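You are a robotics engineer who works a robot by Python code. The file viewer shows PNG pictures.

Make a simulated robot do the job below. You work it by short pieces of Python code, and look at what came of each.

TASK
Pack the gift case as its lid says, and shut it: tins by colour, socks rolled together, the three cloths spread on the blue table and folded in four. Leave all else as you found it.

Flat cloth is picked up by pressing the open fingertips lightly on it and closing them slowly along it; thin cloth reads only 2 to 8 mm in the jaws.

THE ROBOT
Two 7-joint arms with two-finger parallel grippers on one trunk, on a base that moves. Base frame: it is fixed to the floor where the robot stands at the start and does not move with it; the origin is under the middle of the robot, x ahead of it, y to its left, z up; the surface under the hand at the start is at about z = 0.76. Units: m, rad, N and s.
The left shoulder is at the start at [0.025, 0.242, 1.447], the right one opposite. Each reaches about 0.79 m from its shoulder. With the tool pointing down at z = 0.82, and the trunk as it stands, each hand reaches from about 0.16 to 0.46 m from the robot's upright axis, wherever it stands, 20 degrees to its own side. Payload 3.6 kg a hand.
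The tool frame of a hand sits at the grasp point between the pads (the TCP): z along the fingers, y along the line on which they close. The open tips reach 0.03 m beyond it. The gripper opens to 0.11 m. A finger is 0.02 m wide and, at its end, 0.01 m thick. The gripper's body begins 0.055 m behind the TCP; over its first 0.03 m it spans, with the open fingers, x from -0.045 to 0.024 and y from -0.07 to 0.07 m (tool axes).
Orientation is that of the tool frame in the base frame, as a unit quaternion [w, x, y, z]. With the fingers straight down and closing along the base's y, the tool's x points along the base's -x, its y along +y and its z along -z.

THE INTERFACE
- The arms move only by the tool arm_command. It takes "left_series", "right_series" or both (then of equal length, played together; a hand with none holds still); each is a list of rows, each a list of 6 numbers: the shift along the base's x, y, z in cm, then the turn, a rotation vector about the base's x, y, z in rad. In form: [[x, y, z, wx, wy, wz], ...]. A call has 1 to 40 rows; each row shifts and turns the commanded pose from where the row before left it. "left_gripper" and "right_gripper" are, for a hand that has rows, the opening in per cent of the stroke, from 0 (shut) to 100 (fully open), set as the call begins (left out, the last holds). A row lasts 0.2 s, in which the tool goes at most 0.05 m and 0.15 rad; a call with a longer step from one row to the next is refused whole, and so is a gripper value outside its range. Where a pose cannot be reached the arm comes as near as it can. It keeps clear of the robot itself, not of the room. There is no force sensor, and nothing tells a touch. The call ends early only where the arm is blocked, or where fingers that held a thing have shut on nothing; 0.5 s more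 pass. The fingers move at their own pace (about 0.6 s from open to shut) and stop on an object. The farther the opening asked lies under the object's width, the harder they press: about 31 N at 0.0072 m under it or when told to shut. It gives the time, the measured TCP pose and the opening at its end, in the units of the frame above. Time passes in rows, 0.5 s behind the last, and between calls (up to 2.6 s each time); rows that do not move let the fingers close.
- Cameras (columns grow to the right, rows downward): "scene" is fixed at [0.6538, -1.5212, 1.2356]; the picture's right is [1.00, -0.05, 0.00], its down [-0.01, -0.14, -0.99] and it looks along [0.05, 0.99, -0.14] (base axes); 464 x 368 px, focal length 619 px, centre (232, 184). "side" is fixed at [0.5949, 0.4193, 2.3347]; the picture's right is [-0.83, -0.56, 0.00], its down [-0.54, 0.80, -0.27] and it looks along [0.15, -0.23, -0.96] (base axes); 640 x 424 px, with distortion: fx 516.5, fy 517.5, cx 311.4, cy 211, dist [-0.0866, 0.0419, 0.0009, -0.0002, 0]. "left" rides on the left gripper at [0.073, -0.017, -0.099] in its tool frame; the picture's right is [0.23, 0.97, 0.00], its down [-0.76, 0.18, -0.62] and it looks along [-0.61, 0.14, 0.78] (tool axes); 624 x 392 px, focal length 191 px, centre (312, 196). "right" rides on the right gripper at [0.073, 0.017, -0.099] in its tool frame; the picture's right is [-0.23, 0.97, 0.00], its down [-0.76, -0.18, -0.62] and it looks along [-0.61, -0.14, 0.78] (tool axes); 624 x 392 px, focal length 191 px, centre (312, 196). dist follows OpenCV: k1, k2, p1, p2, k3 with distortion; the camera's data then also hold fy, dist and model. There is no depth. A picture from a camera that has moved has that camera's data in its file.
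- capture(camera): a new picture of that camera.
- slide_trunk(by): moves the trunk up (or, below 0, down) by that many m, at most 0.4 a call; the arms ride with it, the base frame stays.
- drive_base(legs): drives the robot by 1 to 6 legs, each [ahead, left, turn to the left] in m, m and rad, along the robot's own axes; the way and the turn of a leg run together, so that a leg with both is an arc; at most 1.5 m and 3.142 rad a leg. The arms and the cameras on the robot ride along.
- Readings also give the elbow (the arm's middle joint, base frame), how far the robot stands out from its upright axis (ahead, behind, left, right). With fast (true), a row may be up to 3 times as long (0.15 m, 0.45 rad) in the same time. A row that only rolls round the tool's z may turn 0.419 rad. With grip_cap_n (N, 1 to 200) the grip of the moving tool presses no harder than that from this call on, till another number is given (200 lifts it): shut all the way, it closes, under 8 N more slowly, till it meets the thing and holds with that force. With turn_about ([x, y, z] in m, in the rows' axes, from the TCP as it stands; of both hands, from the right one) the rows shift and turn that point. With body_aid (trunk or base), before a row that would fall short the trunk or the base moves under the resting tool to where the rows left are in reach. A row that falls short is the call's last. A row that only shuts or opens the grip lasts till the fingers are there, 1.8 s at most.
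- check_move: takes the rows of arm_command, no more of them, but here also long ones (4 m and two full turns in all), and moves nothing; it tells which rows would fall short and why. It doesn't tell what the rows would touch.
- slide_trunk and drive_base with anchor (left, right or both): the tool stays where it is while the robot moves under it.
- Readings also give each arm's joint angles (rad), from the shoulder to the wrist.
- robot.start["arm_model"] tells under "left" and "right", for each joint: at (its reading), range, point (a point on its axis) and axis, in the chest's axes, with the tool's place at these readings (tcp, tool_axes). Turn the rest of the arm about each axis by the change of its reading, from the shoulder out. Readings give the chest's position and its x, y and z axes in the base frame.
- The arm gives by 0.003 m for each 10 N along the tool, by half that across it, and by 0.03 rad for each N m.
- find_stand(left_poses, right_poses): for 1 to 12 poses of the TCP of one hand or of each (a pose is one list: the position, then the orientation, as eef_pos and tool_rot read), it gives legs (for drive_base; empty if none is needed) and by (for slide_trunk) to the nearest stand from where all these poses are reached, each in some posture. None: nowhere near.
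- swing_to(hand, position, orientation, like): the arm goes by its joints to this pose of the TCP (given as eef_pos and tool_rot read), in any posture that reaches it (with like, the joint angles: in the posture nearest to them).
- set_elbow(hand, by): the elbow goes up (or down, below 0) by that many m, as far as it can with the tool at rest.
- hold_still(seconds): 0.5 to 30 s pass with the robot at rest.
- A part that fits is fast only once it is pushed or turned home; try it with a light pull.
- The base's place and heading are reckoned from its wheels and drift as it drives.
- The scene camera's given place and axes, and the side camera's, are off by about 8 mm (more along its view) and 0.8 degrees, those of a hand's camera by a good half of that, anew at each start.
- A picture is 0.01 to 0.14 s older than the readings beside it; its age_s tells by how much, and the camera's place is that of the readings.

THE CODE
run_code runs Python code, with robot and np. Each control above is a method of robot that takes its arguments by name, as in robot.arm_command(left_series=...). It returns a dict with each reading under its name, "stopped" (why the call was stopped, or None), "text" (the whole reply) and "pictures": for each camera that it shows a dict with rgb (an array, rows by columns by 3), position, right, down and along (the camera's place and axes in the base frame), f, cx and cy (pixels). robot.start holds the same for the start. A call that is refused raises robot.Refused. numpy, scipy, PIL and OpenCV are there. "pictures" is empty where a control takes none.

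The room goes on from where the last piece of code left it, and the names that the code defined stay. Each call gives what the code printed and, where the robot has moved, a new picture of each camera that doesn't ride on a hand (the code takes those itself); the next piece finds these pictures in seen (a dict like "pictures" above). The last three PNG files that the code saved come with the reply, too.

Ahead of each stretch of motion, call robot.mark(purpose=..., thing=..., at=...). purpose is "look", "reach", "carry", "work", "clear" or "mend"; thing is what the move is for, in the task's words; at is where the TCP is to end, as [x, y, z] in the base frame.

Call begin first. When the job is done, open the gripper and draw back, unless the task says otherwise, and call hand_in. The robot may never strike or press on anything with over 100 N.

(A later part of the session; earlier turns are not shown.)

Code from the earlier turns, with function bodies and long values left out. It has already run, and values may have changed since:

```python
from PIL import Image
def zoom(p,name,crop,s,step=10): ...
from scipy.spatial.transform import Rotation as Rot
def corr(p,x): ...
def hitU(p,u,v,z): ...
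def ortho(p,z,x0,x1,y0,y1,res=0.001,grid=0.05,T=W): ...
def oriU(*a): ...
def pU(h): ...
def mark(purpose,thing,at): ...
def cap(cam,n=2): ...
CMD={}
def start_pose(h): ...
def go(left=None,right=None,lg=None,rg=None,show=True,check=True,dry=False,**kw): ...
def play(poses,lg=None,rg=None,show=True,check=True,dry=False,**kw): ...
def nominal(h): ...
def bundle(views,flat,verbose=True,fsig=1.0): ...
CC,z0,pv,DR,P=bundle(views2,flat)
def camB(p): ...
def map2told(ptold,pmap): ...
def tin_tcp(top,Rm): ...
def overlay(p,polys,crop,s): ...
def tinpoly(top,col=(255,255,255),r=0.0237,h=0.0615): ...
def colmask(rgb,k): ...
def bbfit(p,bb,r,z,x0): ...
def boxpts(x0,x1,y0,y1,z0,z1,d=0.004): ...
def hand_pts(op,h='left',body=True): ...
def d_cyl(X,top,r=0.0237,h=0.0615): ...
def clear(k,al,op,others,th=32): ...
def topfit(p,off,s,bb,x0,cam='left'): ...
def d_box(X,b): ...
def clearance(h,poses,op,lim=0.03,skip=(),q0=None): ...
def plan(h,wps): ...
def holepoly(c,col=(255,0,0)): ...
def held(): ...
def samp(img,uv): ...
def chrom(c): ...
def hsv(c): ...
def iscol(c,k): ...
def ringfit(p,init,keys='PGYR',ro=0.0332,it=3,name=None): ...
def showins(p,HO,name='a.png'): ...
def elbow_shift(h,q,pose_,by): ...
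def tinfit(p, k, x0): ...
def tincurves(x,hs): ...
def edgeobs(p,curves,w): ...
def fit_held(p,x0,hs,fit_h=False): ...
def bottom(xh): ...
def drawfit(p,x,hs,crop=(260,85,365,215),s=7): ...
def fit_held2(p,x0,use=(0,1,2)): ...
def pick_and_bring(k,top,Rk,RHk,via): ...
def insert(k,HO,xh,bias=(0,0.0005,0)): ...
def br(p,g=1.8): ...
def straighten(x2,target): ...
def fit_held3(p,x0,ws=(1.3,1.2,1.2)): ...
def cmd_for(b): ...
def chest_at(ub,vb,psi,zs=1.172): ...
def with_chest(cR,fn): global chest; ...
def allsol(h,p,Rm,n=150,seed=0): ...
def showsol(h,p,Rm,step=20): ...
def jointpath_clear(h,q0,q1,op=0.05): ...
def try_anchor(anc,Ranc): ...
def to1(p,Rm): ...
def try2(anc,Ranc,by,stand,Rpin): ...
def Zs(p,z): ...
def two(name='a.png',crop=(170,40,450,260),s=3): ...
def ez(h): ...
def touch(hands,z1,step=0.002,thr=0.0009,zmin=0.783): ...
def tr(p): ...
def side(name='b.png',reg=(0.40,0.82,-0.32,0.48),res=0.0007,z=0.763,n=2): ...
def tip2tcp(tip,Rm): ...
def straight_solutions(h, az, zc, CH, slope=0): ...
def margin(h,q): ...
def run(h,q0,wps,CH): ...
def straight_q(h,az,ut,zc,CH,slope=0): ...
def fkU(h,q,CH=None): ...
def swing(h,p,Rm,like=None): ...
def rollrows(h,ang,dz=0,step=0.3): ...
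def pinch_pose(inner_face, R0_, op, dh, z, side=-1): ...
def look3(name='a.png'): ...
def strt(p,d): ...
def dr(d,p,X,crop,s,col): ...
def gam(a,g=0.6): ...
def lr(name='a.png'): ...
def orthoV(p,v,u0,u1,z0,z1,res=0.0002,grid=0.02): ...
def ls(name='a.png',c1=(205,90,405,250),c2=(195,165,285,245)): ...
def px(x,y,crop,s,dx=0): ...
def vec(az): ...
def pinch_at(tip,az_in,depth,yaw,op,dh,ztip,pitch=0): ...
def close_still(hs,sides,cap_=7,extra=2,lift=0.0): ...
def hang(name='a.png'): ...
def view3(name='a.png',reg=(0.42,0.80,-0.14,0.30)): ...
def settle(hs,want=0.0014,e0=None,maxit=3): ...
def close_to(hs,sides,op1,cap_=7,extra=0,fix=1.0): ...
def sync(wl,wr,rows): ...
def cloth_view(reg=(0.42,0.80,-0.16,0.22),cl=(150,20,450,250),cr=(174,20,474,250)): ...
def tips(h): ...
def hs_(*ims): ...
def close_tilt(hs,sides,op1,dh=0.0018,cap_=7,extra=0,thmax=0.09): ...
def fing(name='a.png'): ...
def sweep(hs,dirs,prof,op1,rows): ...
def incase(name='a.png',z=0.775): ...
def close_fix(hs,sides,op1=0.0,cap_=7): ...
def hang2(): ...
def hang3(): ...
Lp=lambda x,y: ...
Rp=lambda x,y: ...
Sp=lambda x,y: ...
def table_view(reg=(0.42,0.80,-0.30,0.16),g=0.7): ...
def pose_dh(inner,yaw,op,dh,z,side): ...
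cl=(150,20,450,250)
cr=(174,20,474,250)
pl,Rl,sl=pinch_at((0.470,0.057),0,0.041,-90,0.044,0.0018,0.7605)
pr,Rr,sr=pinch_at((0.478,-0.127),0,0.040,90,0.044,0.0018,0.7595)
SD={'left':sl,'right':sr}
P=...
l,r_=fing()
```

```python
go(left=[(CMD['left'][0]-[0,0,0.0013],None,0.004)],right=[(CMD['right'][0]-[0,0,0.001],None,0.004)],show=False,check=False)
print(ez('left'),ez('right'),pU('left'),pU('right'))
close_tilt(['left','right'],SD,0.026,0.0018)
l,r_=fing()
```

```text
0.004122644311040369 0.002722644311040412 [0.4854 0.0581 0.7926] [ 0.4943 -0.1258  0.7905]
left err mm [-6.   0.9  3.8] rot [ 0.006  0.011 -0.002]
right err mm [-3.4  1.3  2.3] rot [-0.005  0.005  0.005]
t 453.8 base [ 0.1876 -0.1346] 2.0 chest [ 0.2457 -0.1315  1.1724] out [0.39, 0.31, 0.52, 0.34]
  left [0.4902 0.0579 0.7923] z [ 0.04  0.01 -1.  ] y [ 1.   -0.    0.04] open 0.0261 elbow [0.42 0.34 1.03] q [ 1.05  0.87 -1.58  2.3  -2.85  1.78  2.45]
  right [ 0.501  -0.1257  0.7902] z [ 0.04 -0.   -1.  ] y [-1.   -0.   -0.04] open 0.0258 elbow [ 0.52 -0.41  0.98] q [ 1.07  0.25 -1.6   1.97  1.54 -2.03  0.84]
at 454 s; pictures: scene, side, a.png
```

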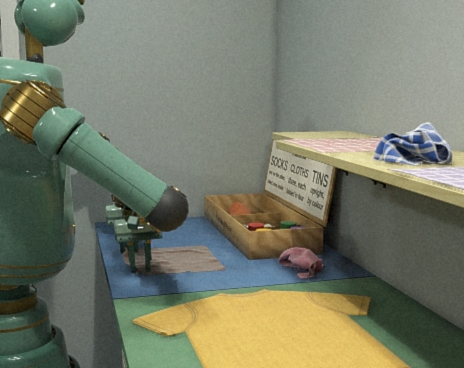

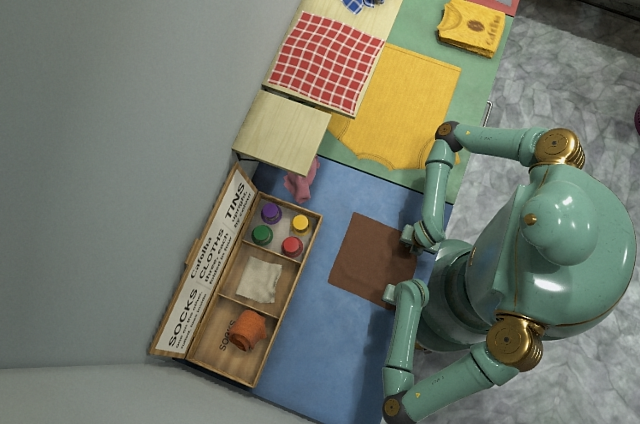

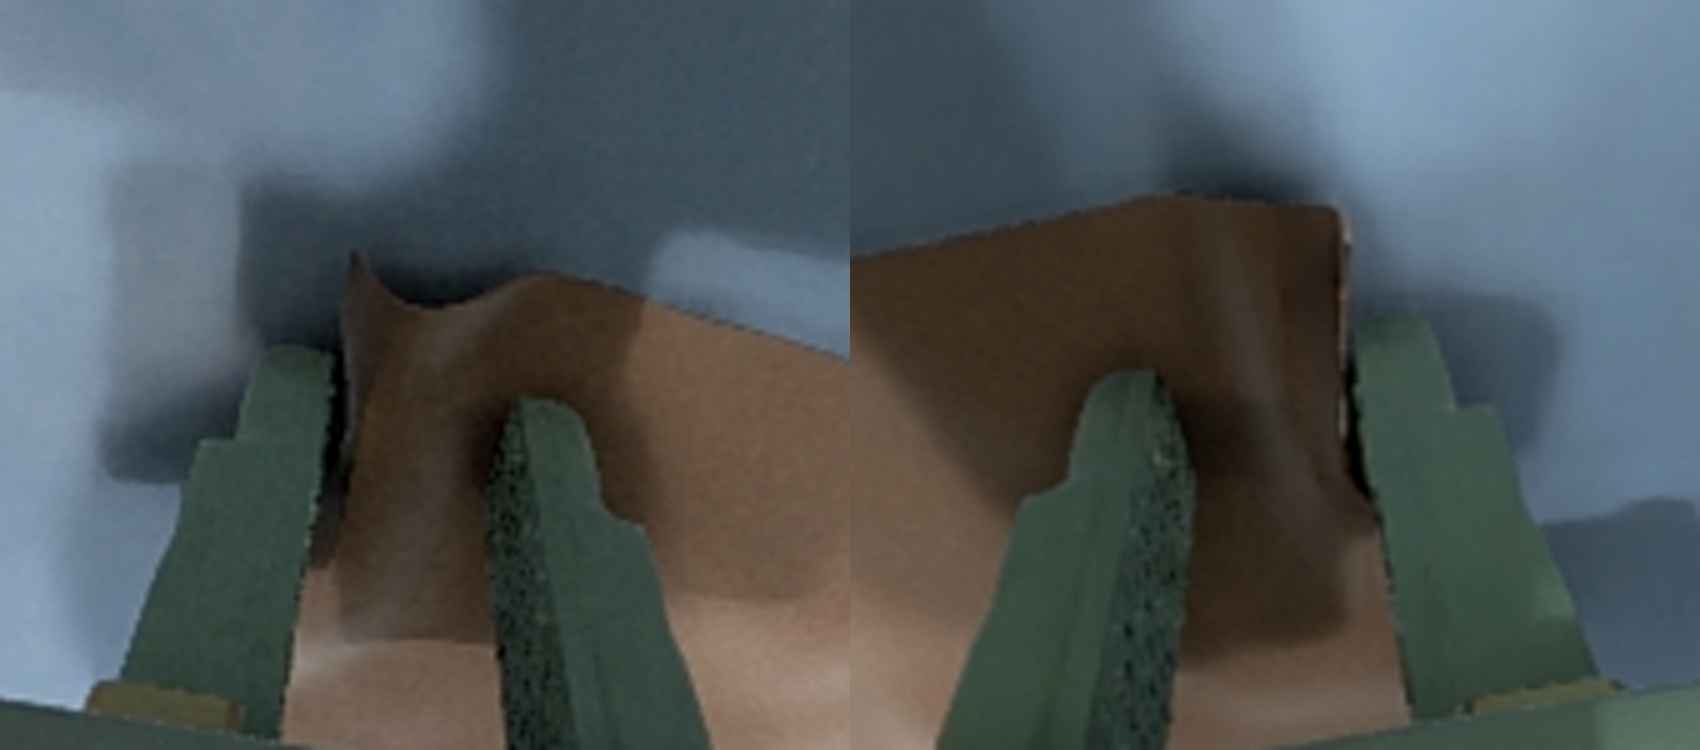

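```python
close_tilt(['left','right'],SD,0.0,0.0018)
l,r_,sd=cloth_view(reg=(0.42,0.80,-0.22,0.16))
l,r_=fing('c.png')
```

```text
left err mm [-6.6  1.3  3.9] rot [ 0.001  0.009 -0.006]
right err mm [-1.2  1.1  2.1] rot [-0.003 -0.005 -0.002]
t 455.9 base [ 0.1876 -0.1346] 2.0 chest [ 0.2462 -0.1316  1.1713] out [0.39, 0.31, 0.52, 0.35]
  left [0.4988 0.0583 0.7927] z [ 0.08  0.   -1.  ] y [ 1.   -0.01  0.08] open 0.0111 elbow [0.43 0.34 1.04] q [ 1.14  0.87 -1.68  2.31 -2.84  1.71  2.53]
  right [ 0.5123 -0.1259  0.7903] z [ 0.09 -0.   -1.  ] y [-1.    0.   -0.09] open 0.0024 elbow [ 0.52 -0.41  0.98] q [ 1.08  0.25 -1.61  1.97  1.5  -2.03  0.84]
at 456 s; pictures: scene, side, b.png, a.png, c.png
```

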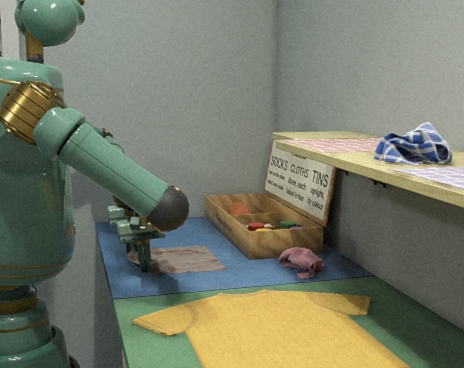

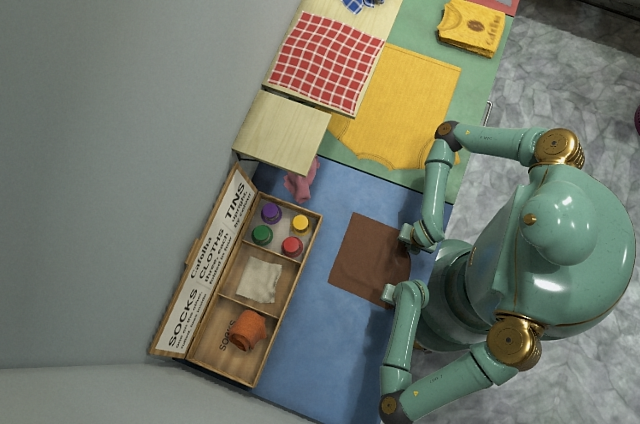

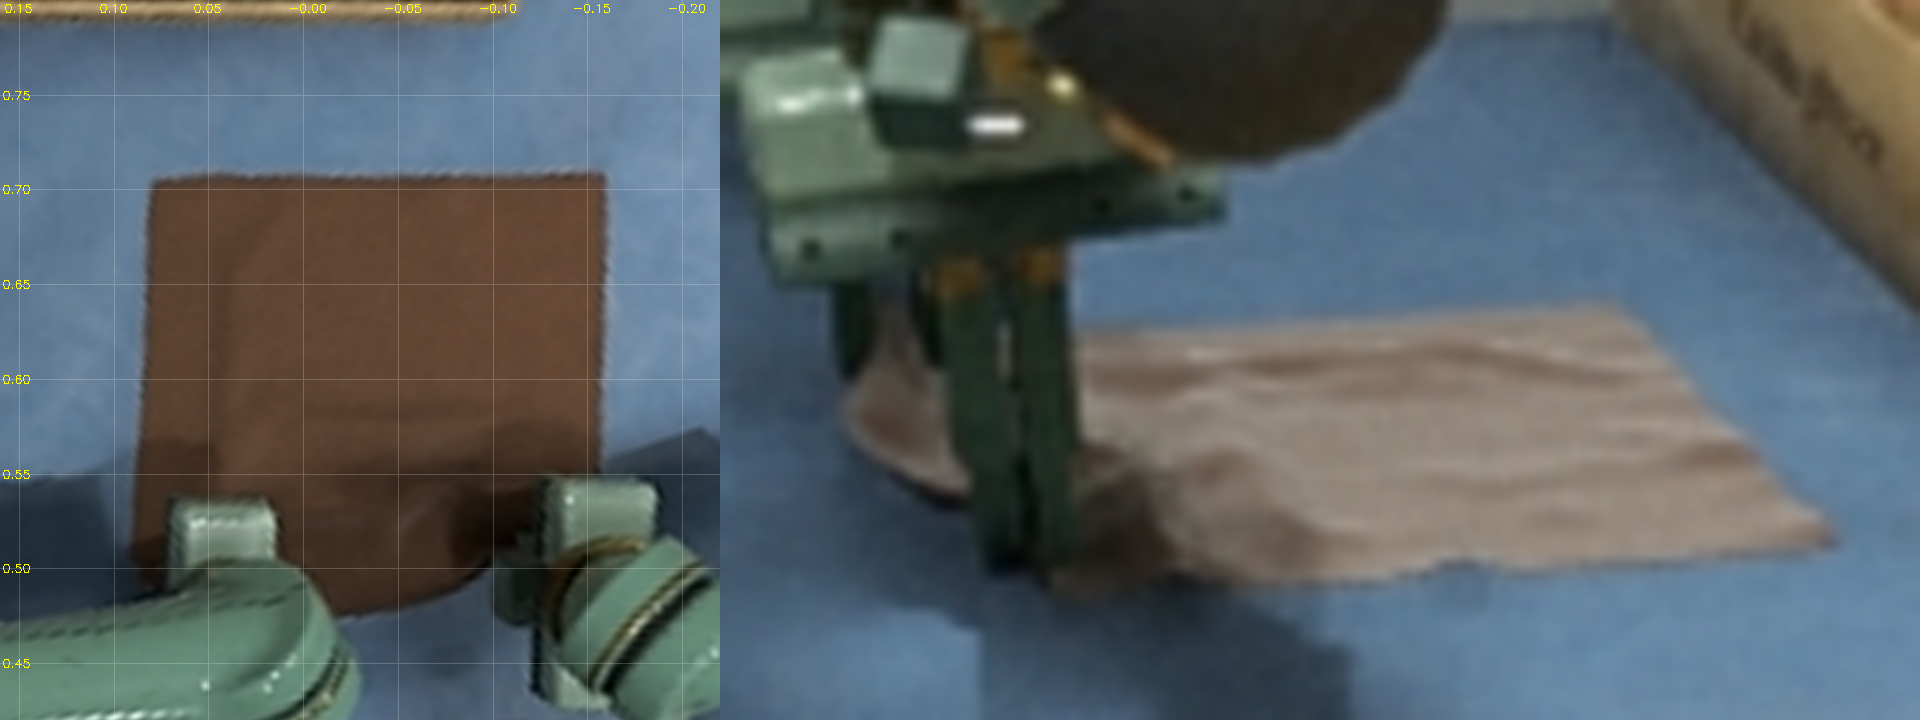

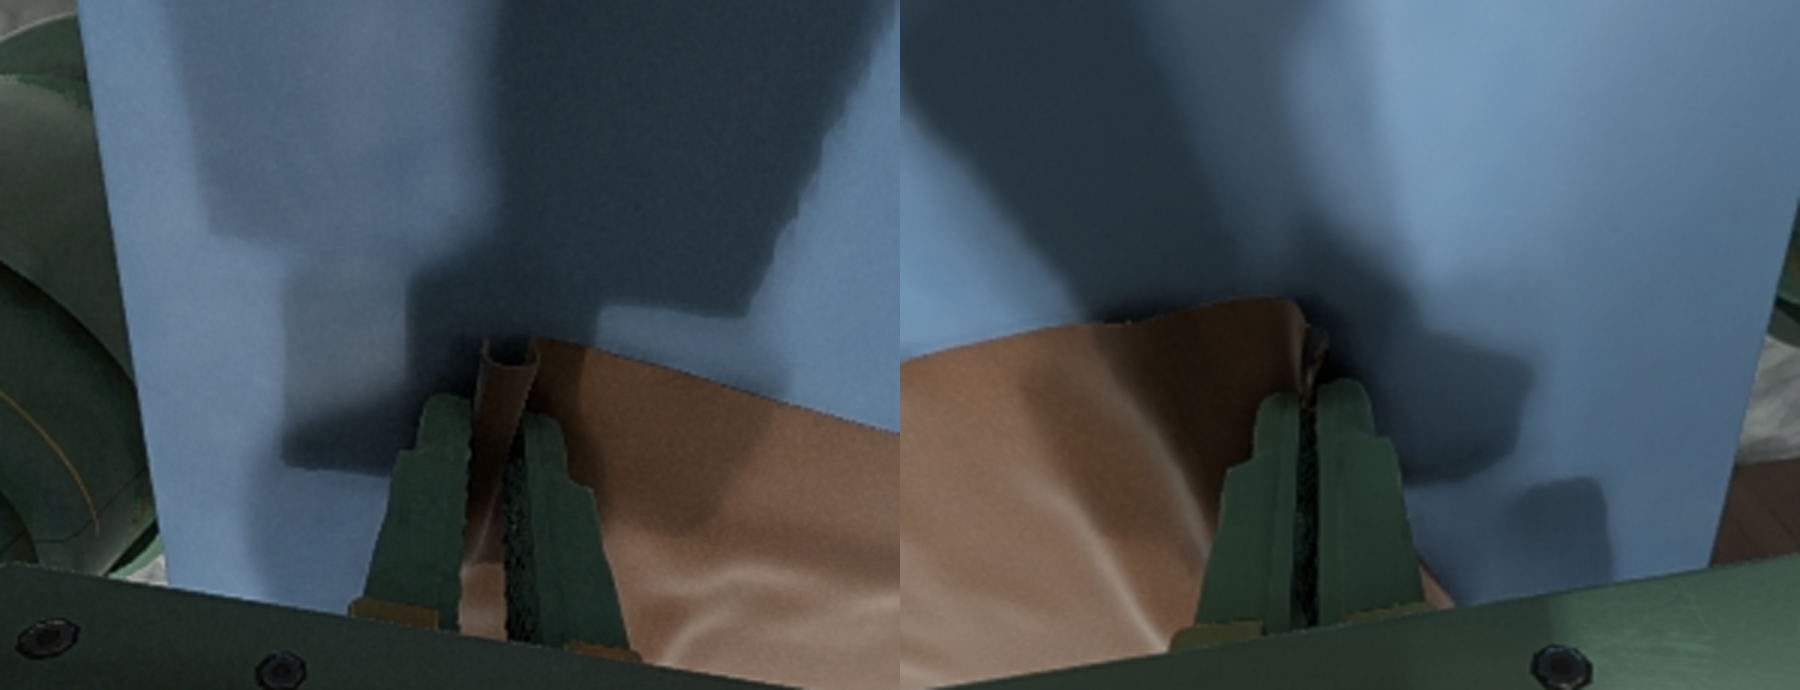

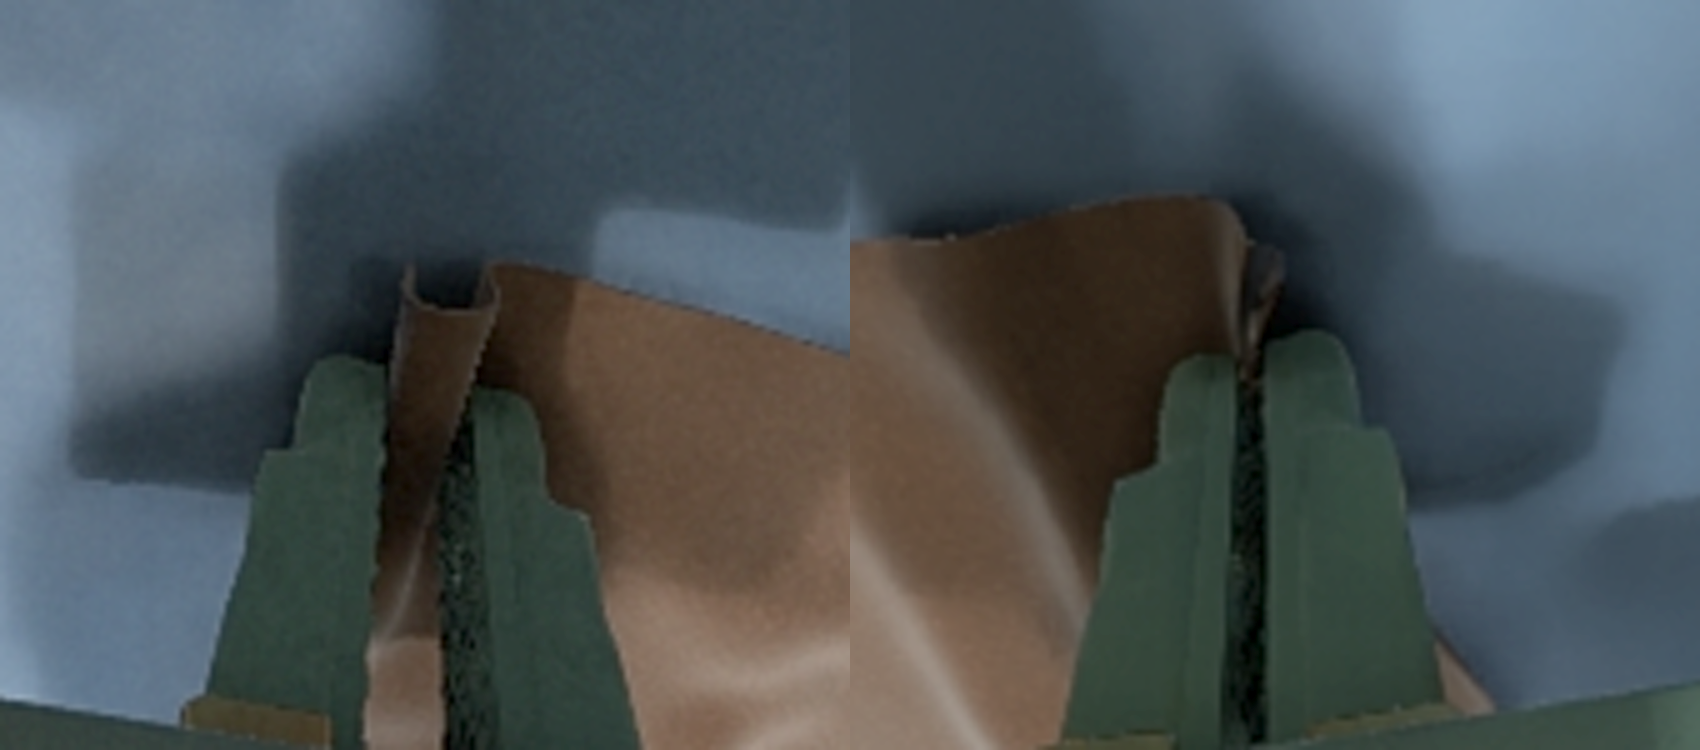

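```python
p,Rm=start_pose('left'); pr_,Rr_=start_pose('right')
play({'left':[(p+[-0.001,0,0.002],Rm),(p+[-0.001,0,0.003],Rm),(p+[-0.001,0,0.003],Rm),(p+[-0.001,0,0.003],Rm)]},lg=0.0,grip_cap_n=10,check=False)
l,r_=fing('c.png')
```

```text
left err mm [-2.8  1.5  2. ] rot [ 0.006 -0.003 -0.001]
t 457.2 base [ 0.1877 -0.1346] 2.0 chest [ 0.2472 -0.1317  1.1713] out [0.39, 0.31, 0.52, 0.35]
  left [0.5016 0.0585 0.7938] z [ 0.09  0.01 -1.  ] y [ 1.   -0.    0.09] open 0.0099 elbow [0.43 0.34 1.04] q [ 1.14  0.87 -1.68  2.31 -2.86  1.72  2.53]
  right [ 0.5129 -0.1258  0.7903] z [ 0.09 -0.   -1.  ] y [-1.   -0.   -0.09] open 0.0024 elbow [ 0.52 -0.41  0.98] q [ 1.08  0.25 -1.61  1.97  1.5  -2.03  0.84]
at 457 s; pictures: scene, side, c.png
```

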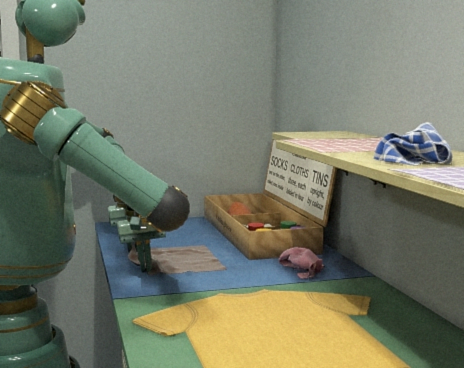

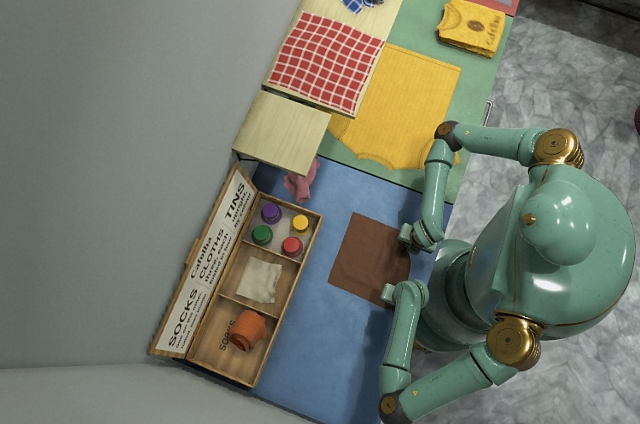

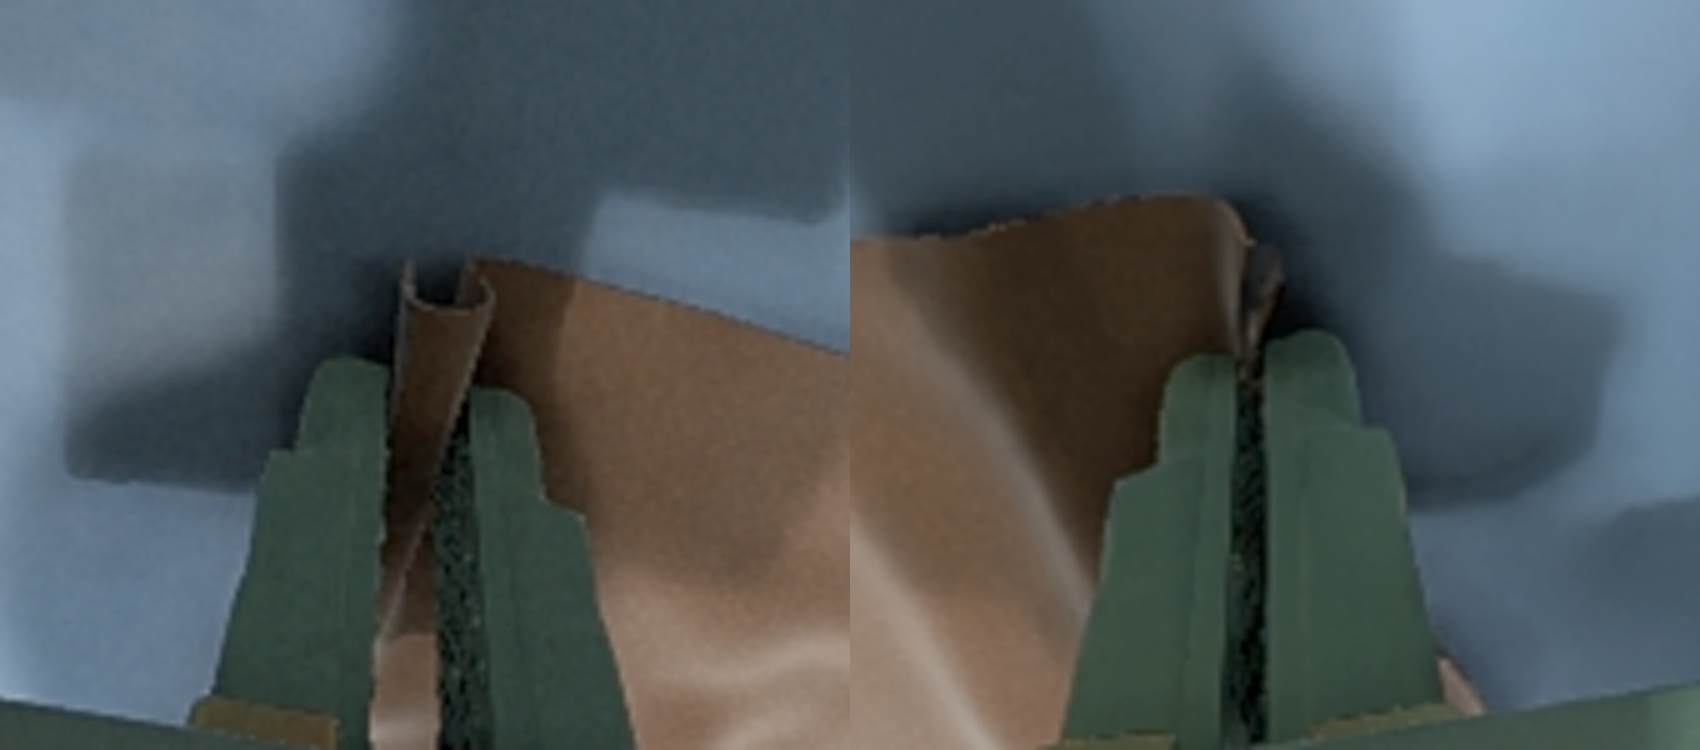

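```python
mark('work','brown cloth',[0.682,-0.04,0.804])
Rl0=oriU(-90,0,0); Rr0=oriU(90,0,0)
arc=[(0.512,.010),(0.531,.034),(0.566,.062),(0.607,.068),(0.651,.043),(0.682,.015)]
def fold_w(v0,dv,R0_,R1_,du0):
    w=[]
    for k,(u,dz) in enumerate(arc):
        f=k/(len(arc)-1); Rk=R1_ if k>1 else Rot.from_rotvec(Rot.from_matrix(R1_@R0_.T).as_rotvec()*(k+1)/3).as_matrix()@R0_
        w.append(([u+du0*(1-f),v0+dv*f,0.79+dz],Rk))
    return w
wl=fold_w(0.057,-0.009,CMD['left'][1],Rl0,-0.005); wr=fold_w(-0.127,-0.009,CMD['right'][1],Rr0,0.004)
P=sync(wl,wr,[2,2,3,3,3,3]); print(len(P['left']))
P1={h:P[h][:7] for h in P}; P2={h:P[h][7:] for h in P}
play(P1)
l,r_,sd=cloth_view(reg=(0.42,0.80,-0.22,0.16))
```

```text
16
left err mm [-2.6  1.8  1.3] rot [ 0.002 -0.006  0.   ]
right err mm [-0.3  0.9  1.4] rot [-0.007 -0.003  0.   ]
t 459.1 base [ 0.1876 -0.1346] 2.0 chest [ 0.2476 -0.1317  1.1711] out [0.44, 0.31, 0.51, 0.35]
  left [0.5604 0.0552 0.8533] z [ 0.01  0.   -1.  ] y [1.   0.   0.01] open 0.0099 elbow [0.46 0.33 1.07] q [ 1.31  0.82 -1.54  2.18 -2.54  1.82  2.33]
  right [ 0.5681 -0.1297  0.8534] z [ 0.   -0.01 -1.  ] y [-1. -0. -0.] open 0.0024 elbow [ 0.55 -0.42  1.03] q [ 1.25  0.27 -1.47  1.88  1.81 -2.08  0.74]
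at 459 s; pictures: scene, side, b.png, a.png
```

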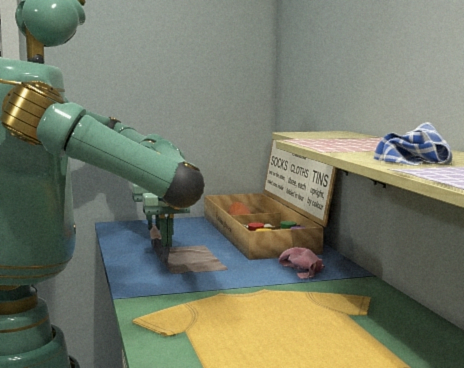

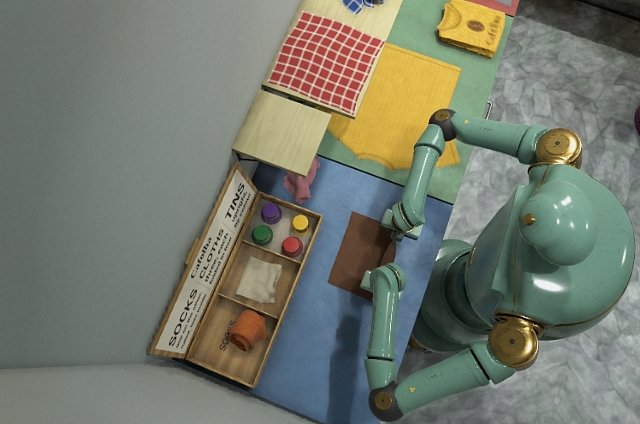

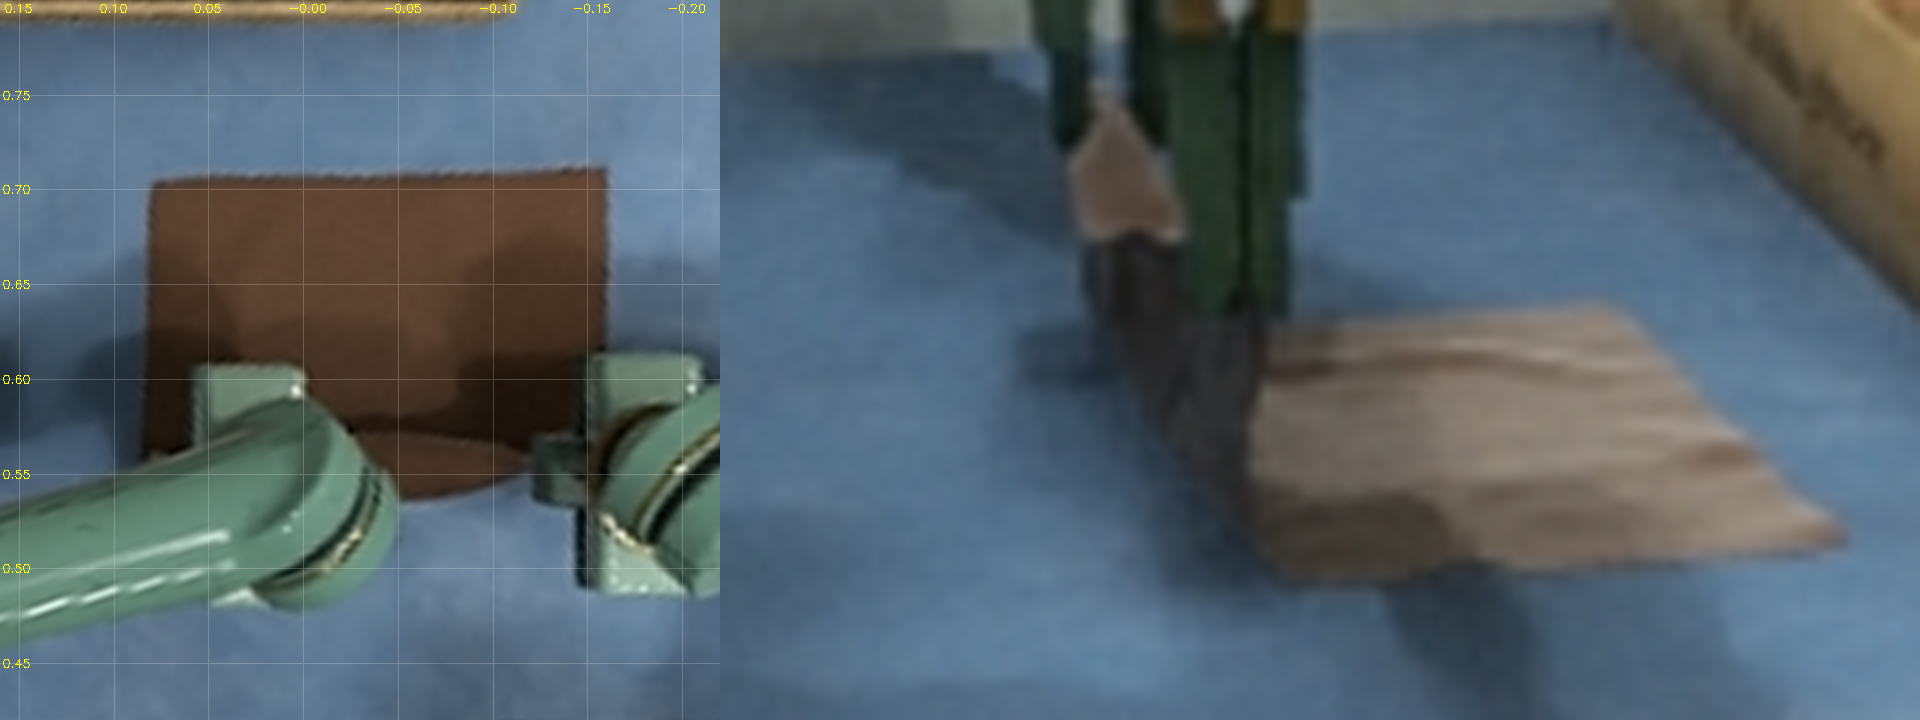

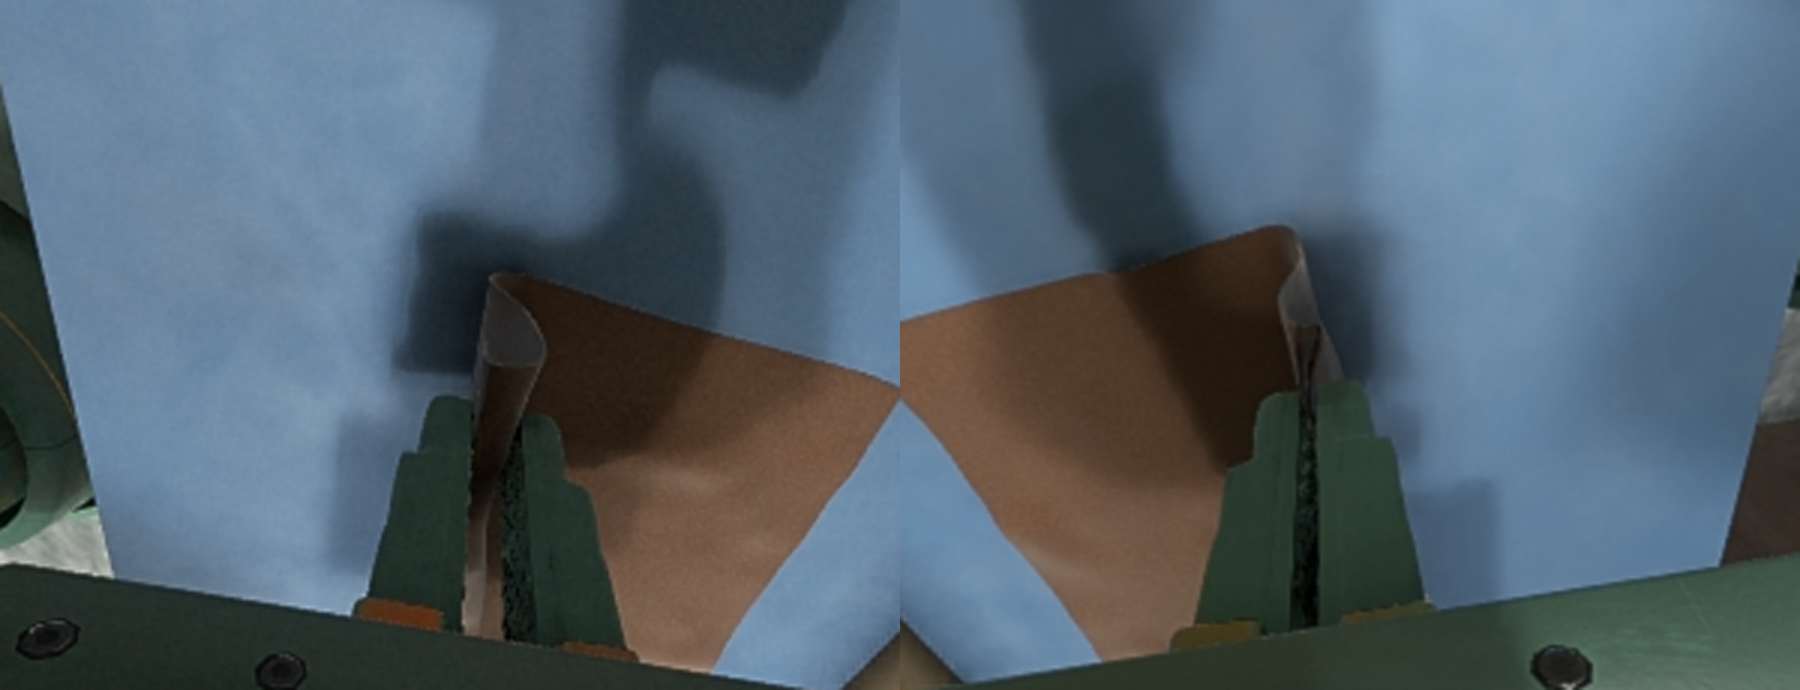

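```python
n=len(P2['right']); P2['right']=[(p+[0.007*(i+1)/n,0.003*(i+1)/n,0],R) for i,(p,R) in enumerate(P2['right'])]
P2['left']=[(p+[0.001*(i+1)/n,0.002*(i+1)/n,0],R) for i,(p,R) in enumerate(P2['left'])]
play(P2)
l,r_,sd=cloth_view(reg=(0.42,0.80,-0.22,0.16))
hs_(gam(ortho(l,0.762,0.54,0.76,-0.06,0.14,res=0.0003),0.6),gam(ortho(r_,0.762,0.54,0.76,-0.22,-0.02,res=0.0003),0.6)).save('c.png')
```

```text
left err mm [-2.5  1.5  1.4] rot [ 0.002 -0.006  0.   ]
right err mm [-0.1  1.7  1.4] rot [-0.009 -0.005  0.   ]
t 461.5 base [ 0.1876 -0.1346] 2.0 chest [ 0.2472 -0.1313  1.1721] out [0.55, 0.31, 0.46, 0.33]
  left [0.6805 0.0515 0.8064] z [ 0.01  0.   -1.  ] y [1.   0.   0.01] open 0.0099 elbow [0.5  0.27 1.06] q [ 1.3   0.6  -1.51  1.61 -2.45  1.68  2.05]
  right [ 0.6889 -0.1313  0.8064] z [ 0.   -0.01 -1.  ] y [-1. -0. -0.] open 0.0024 elbow [ 0.55 -0.38  1.01] q [ 1.18  0.15 -1.32  1.33  1.62 -1.93  0.2 ]
at 461 s; pictures: scene, side, b.png, a.png, c.png
```

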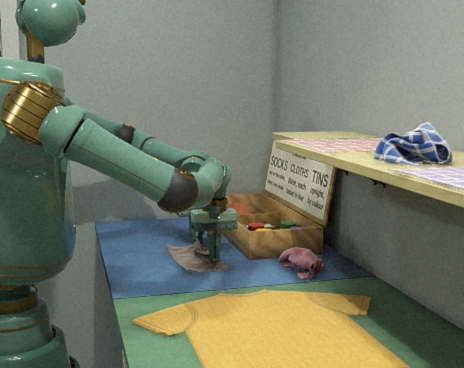

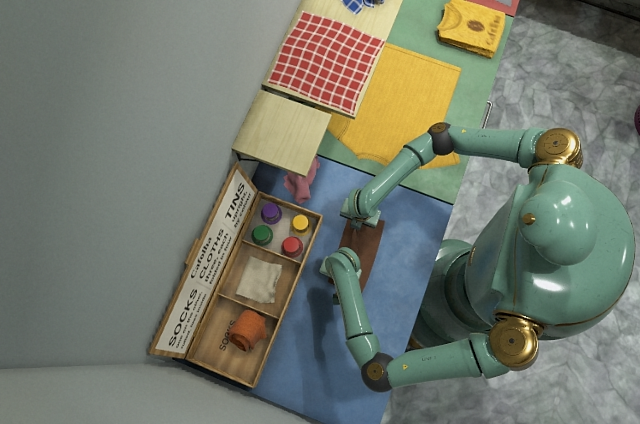

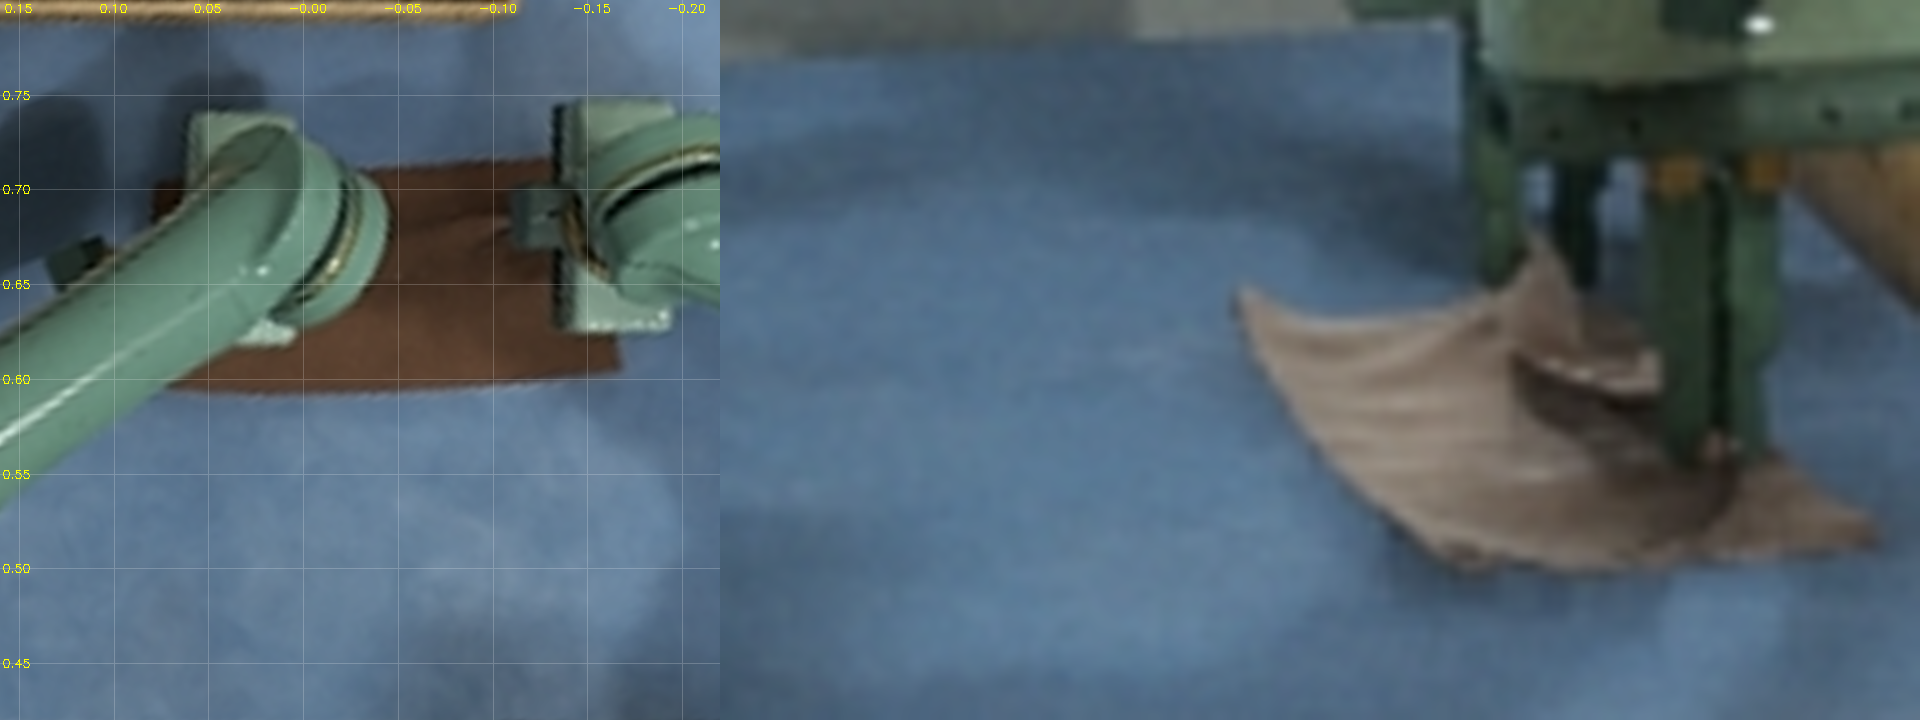

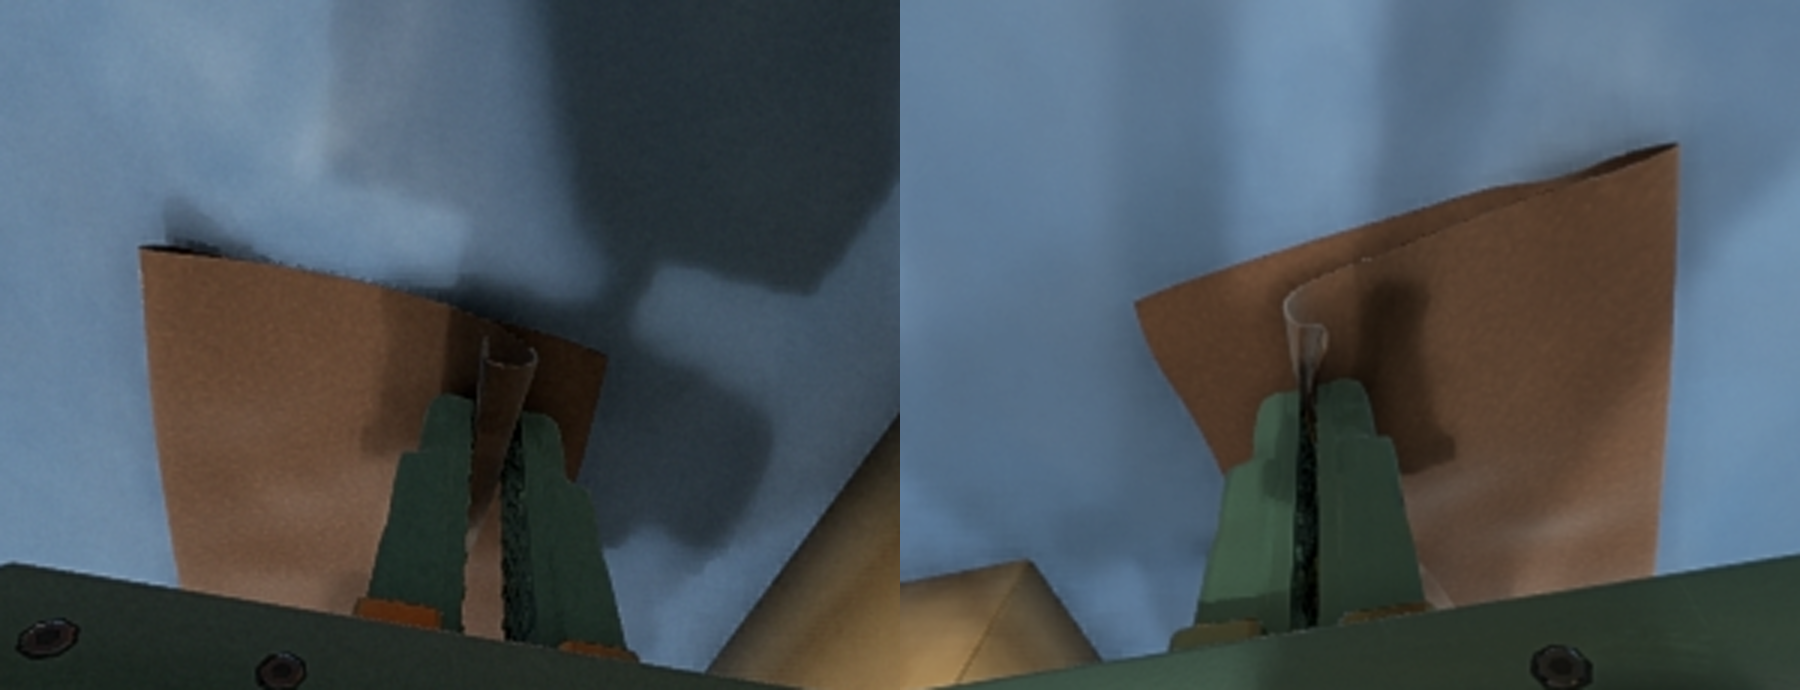

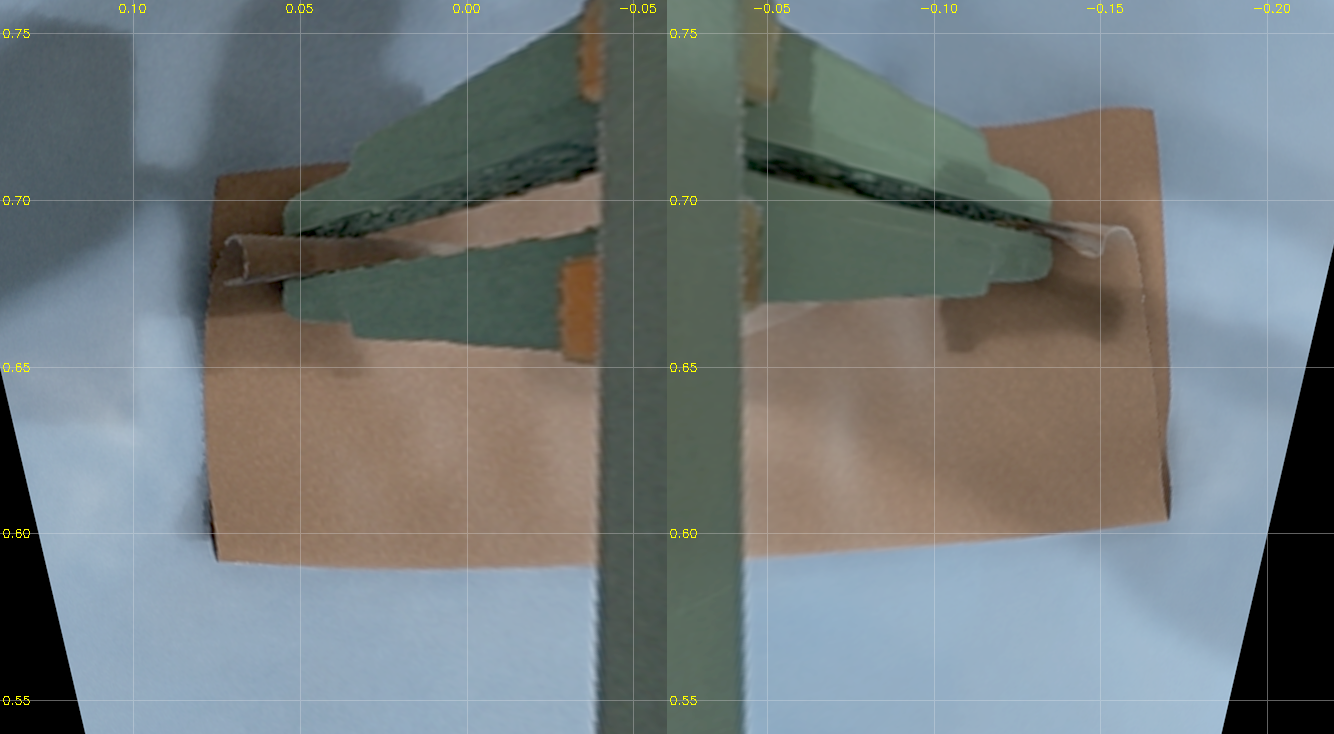

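```python
mark('work','brown cloth',[0.74,-0.04,0.80])
P={}
for h,du in(('left',-0.001),('right',0.002)):
    p,Rm=start_pose(h); P[h]=[(p+[du/2,0,-0.004],Rm),(p+[du,0,-0.008],Rm)]
play(P,show=False)
P={}
for h,d in(('left',0.0205),('right',0.024)):
    p,Rm=start_pose(h); P[h]=[(p+[d*f,0,0],Rm) for f in(0.5,1,1)]
play(P,lg=0.055,rg=0.055,grip_cap_n=20,show=False)
l,r_=fing('c.png')
print(pU('left'),pU('right'))
```

```text
[0.6996 0.0517 0.7987] [ 0.7142 -0.1315  0.7982]
at 463 s; pictures: scene, side, c.png
```

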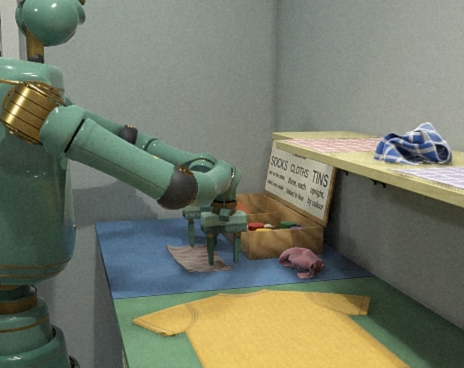

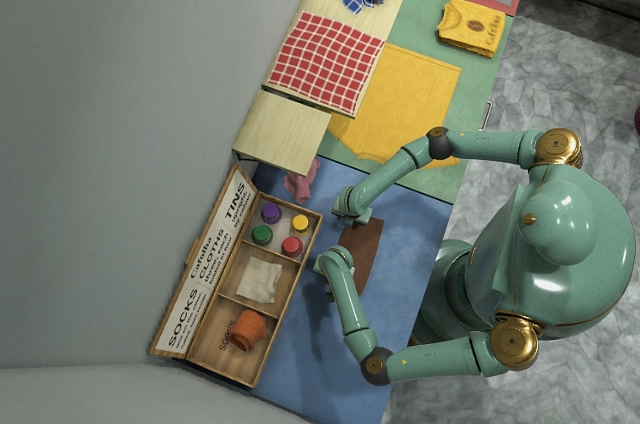

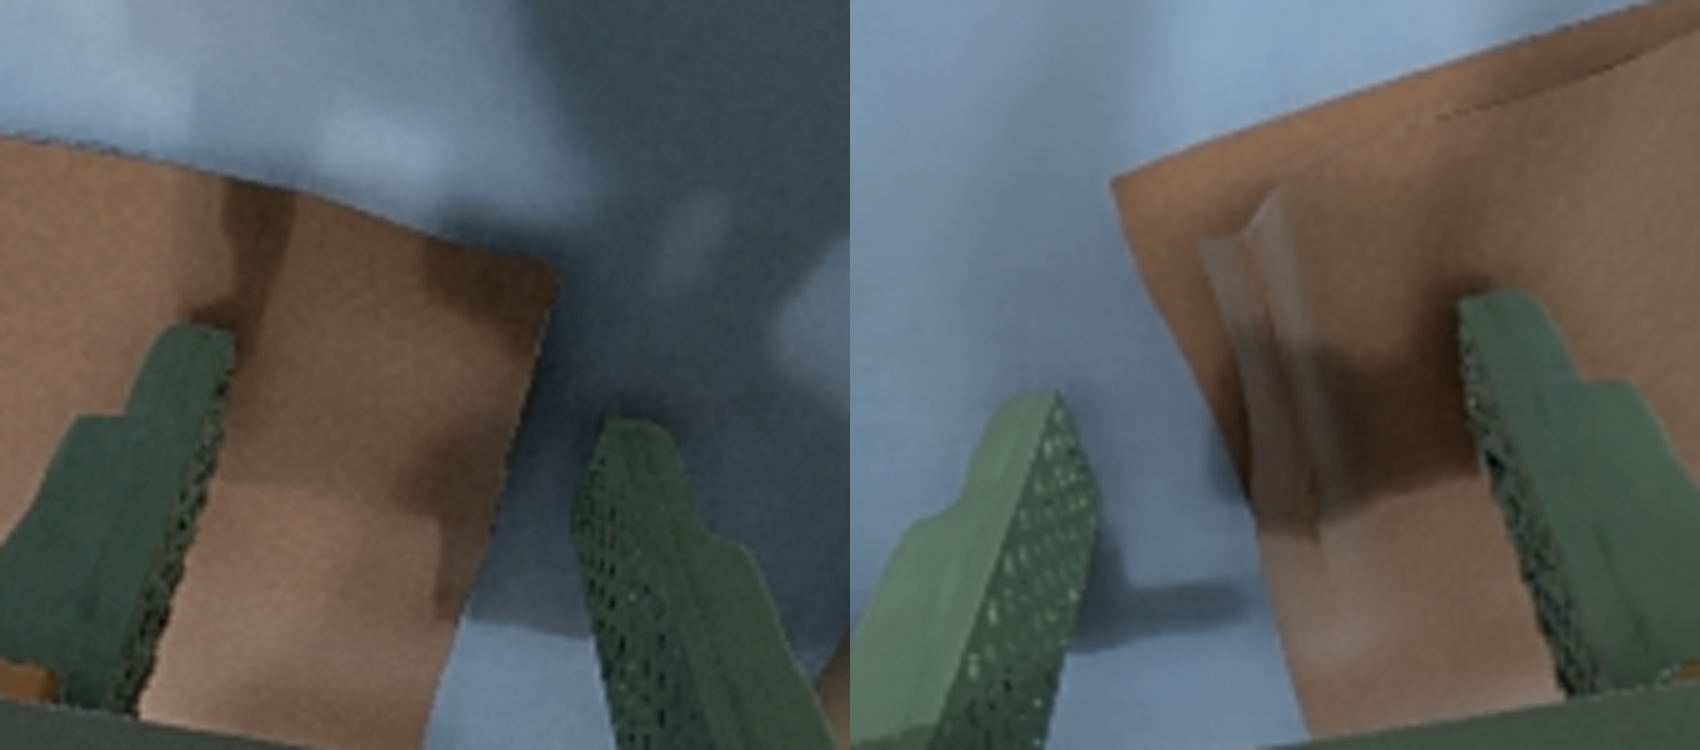

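```python
r_=corr(cap('right',3),CC['right']); sd=corr(cap('side',4),CC['side']); sc=corr(cap('scene',6),CC['scene'])
Image.fromarray(gam(zoom(r_,None,(0,0,624,392),3),0.7)).save('a.png')
hs_(gam(ortho(sd,0.775,0.76,1.02,-0.34,-0.06,res=0.0004),0.6),gam(zoom(sc,None,(270,238,335,288),14),0.7)).save('b.png')
hs_(gam(ortho(r_,0.775,0.76,1.02,-0.34,-0.06,res=0.0004),0.6),gam(ortho(r_,0.762,0.56,0.76,-0.22,-0.02,res=0.0003),0.6)).save('c.png')
```

```text
at 463 s; pictures: a.png, b.png, c.png
```

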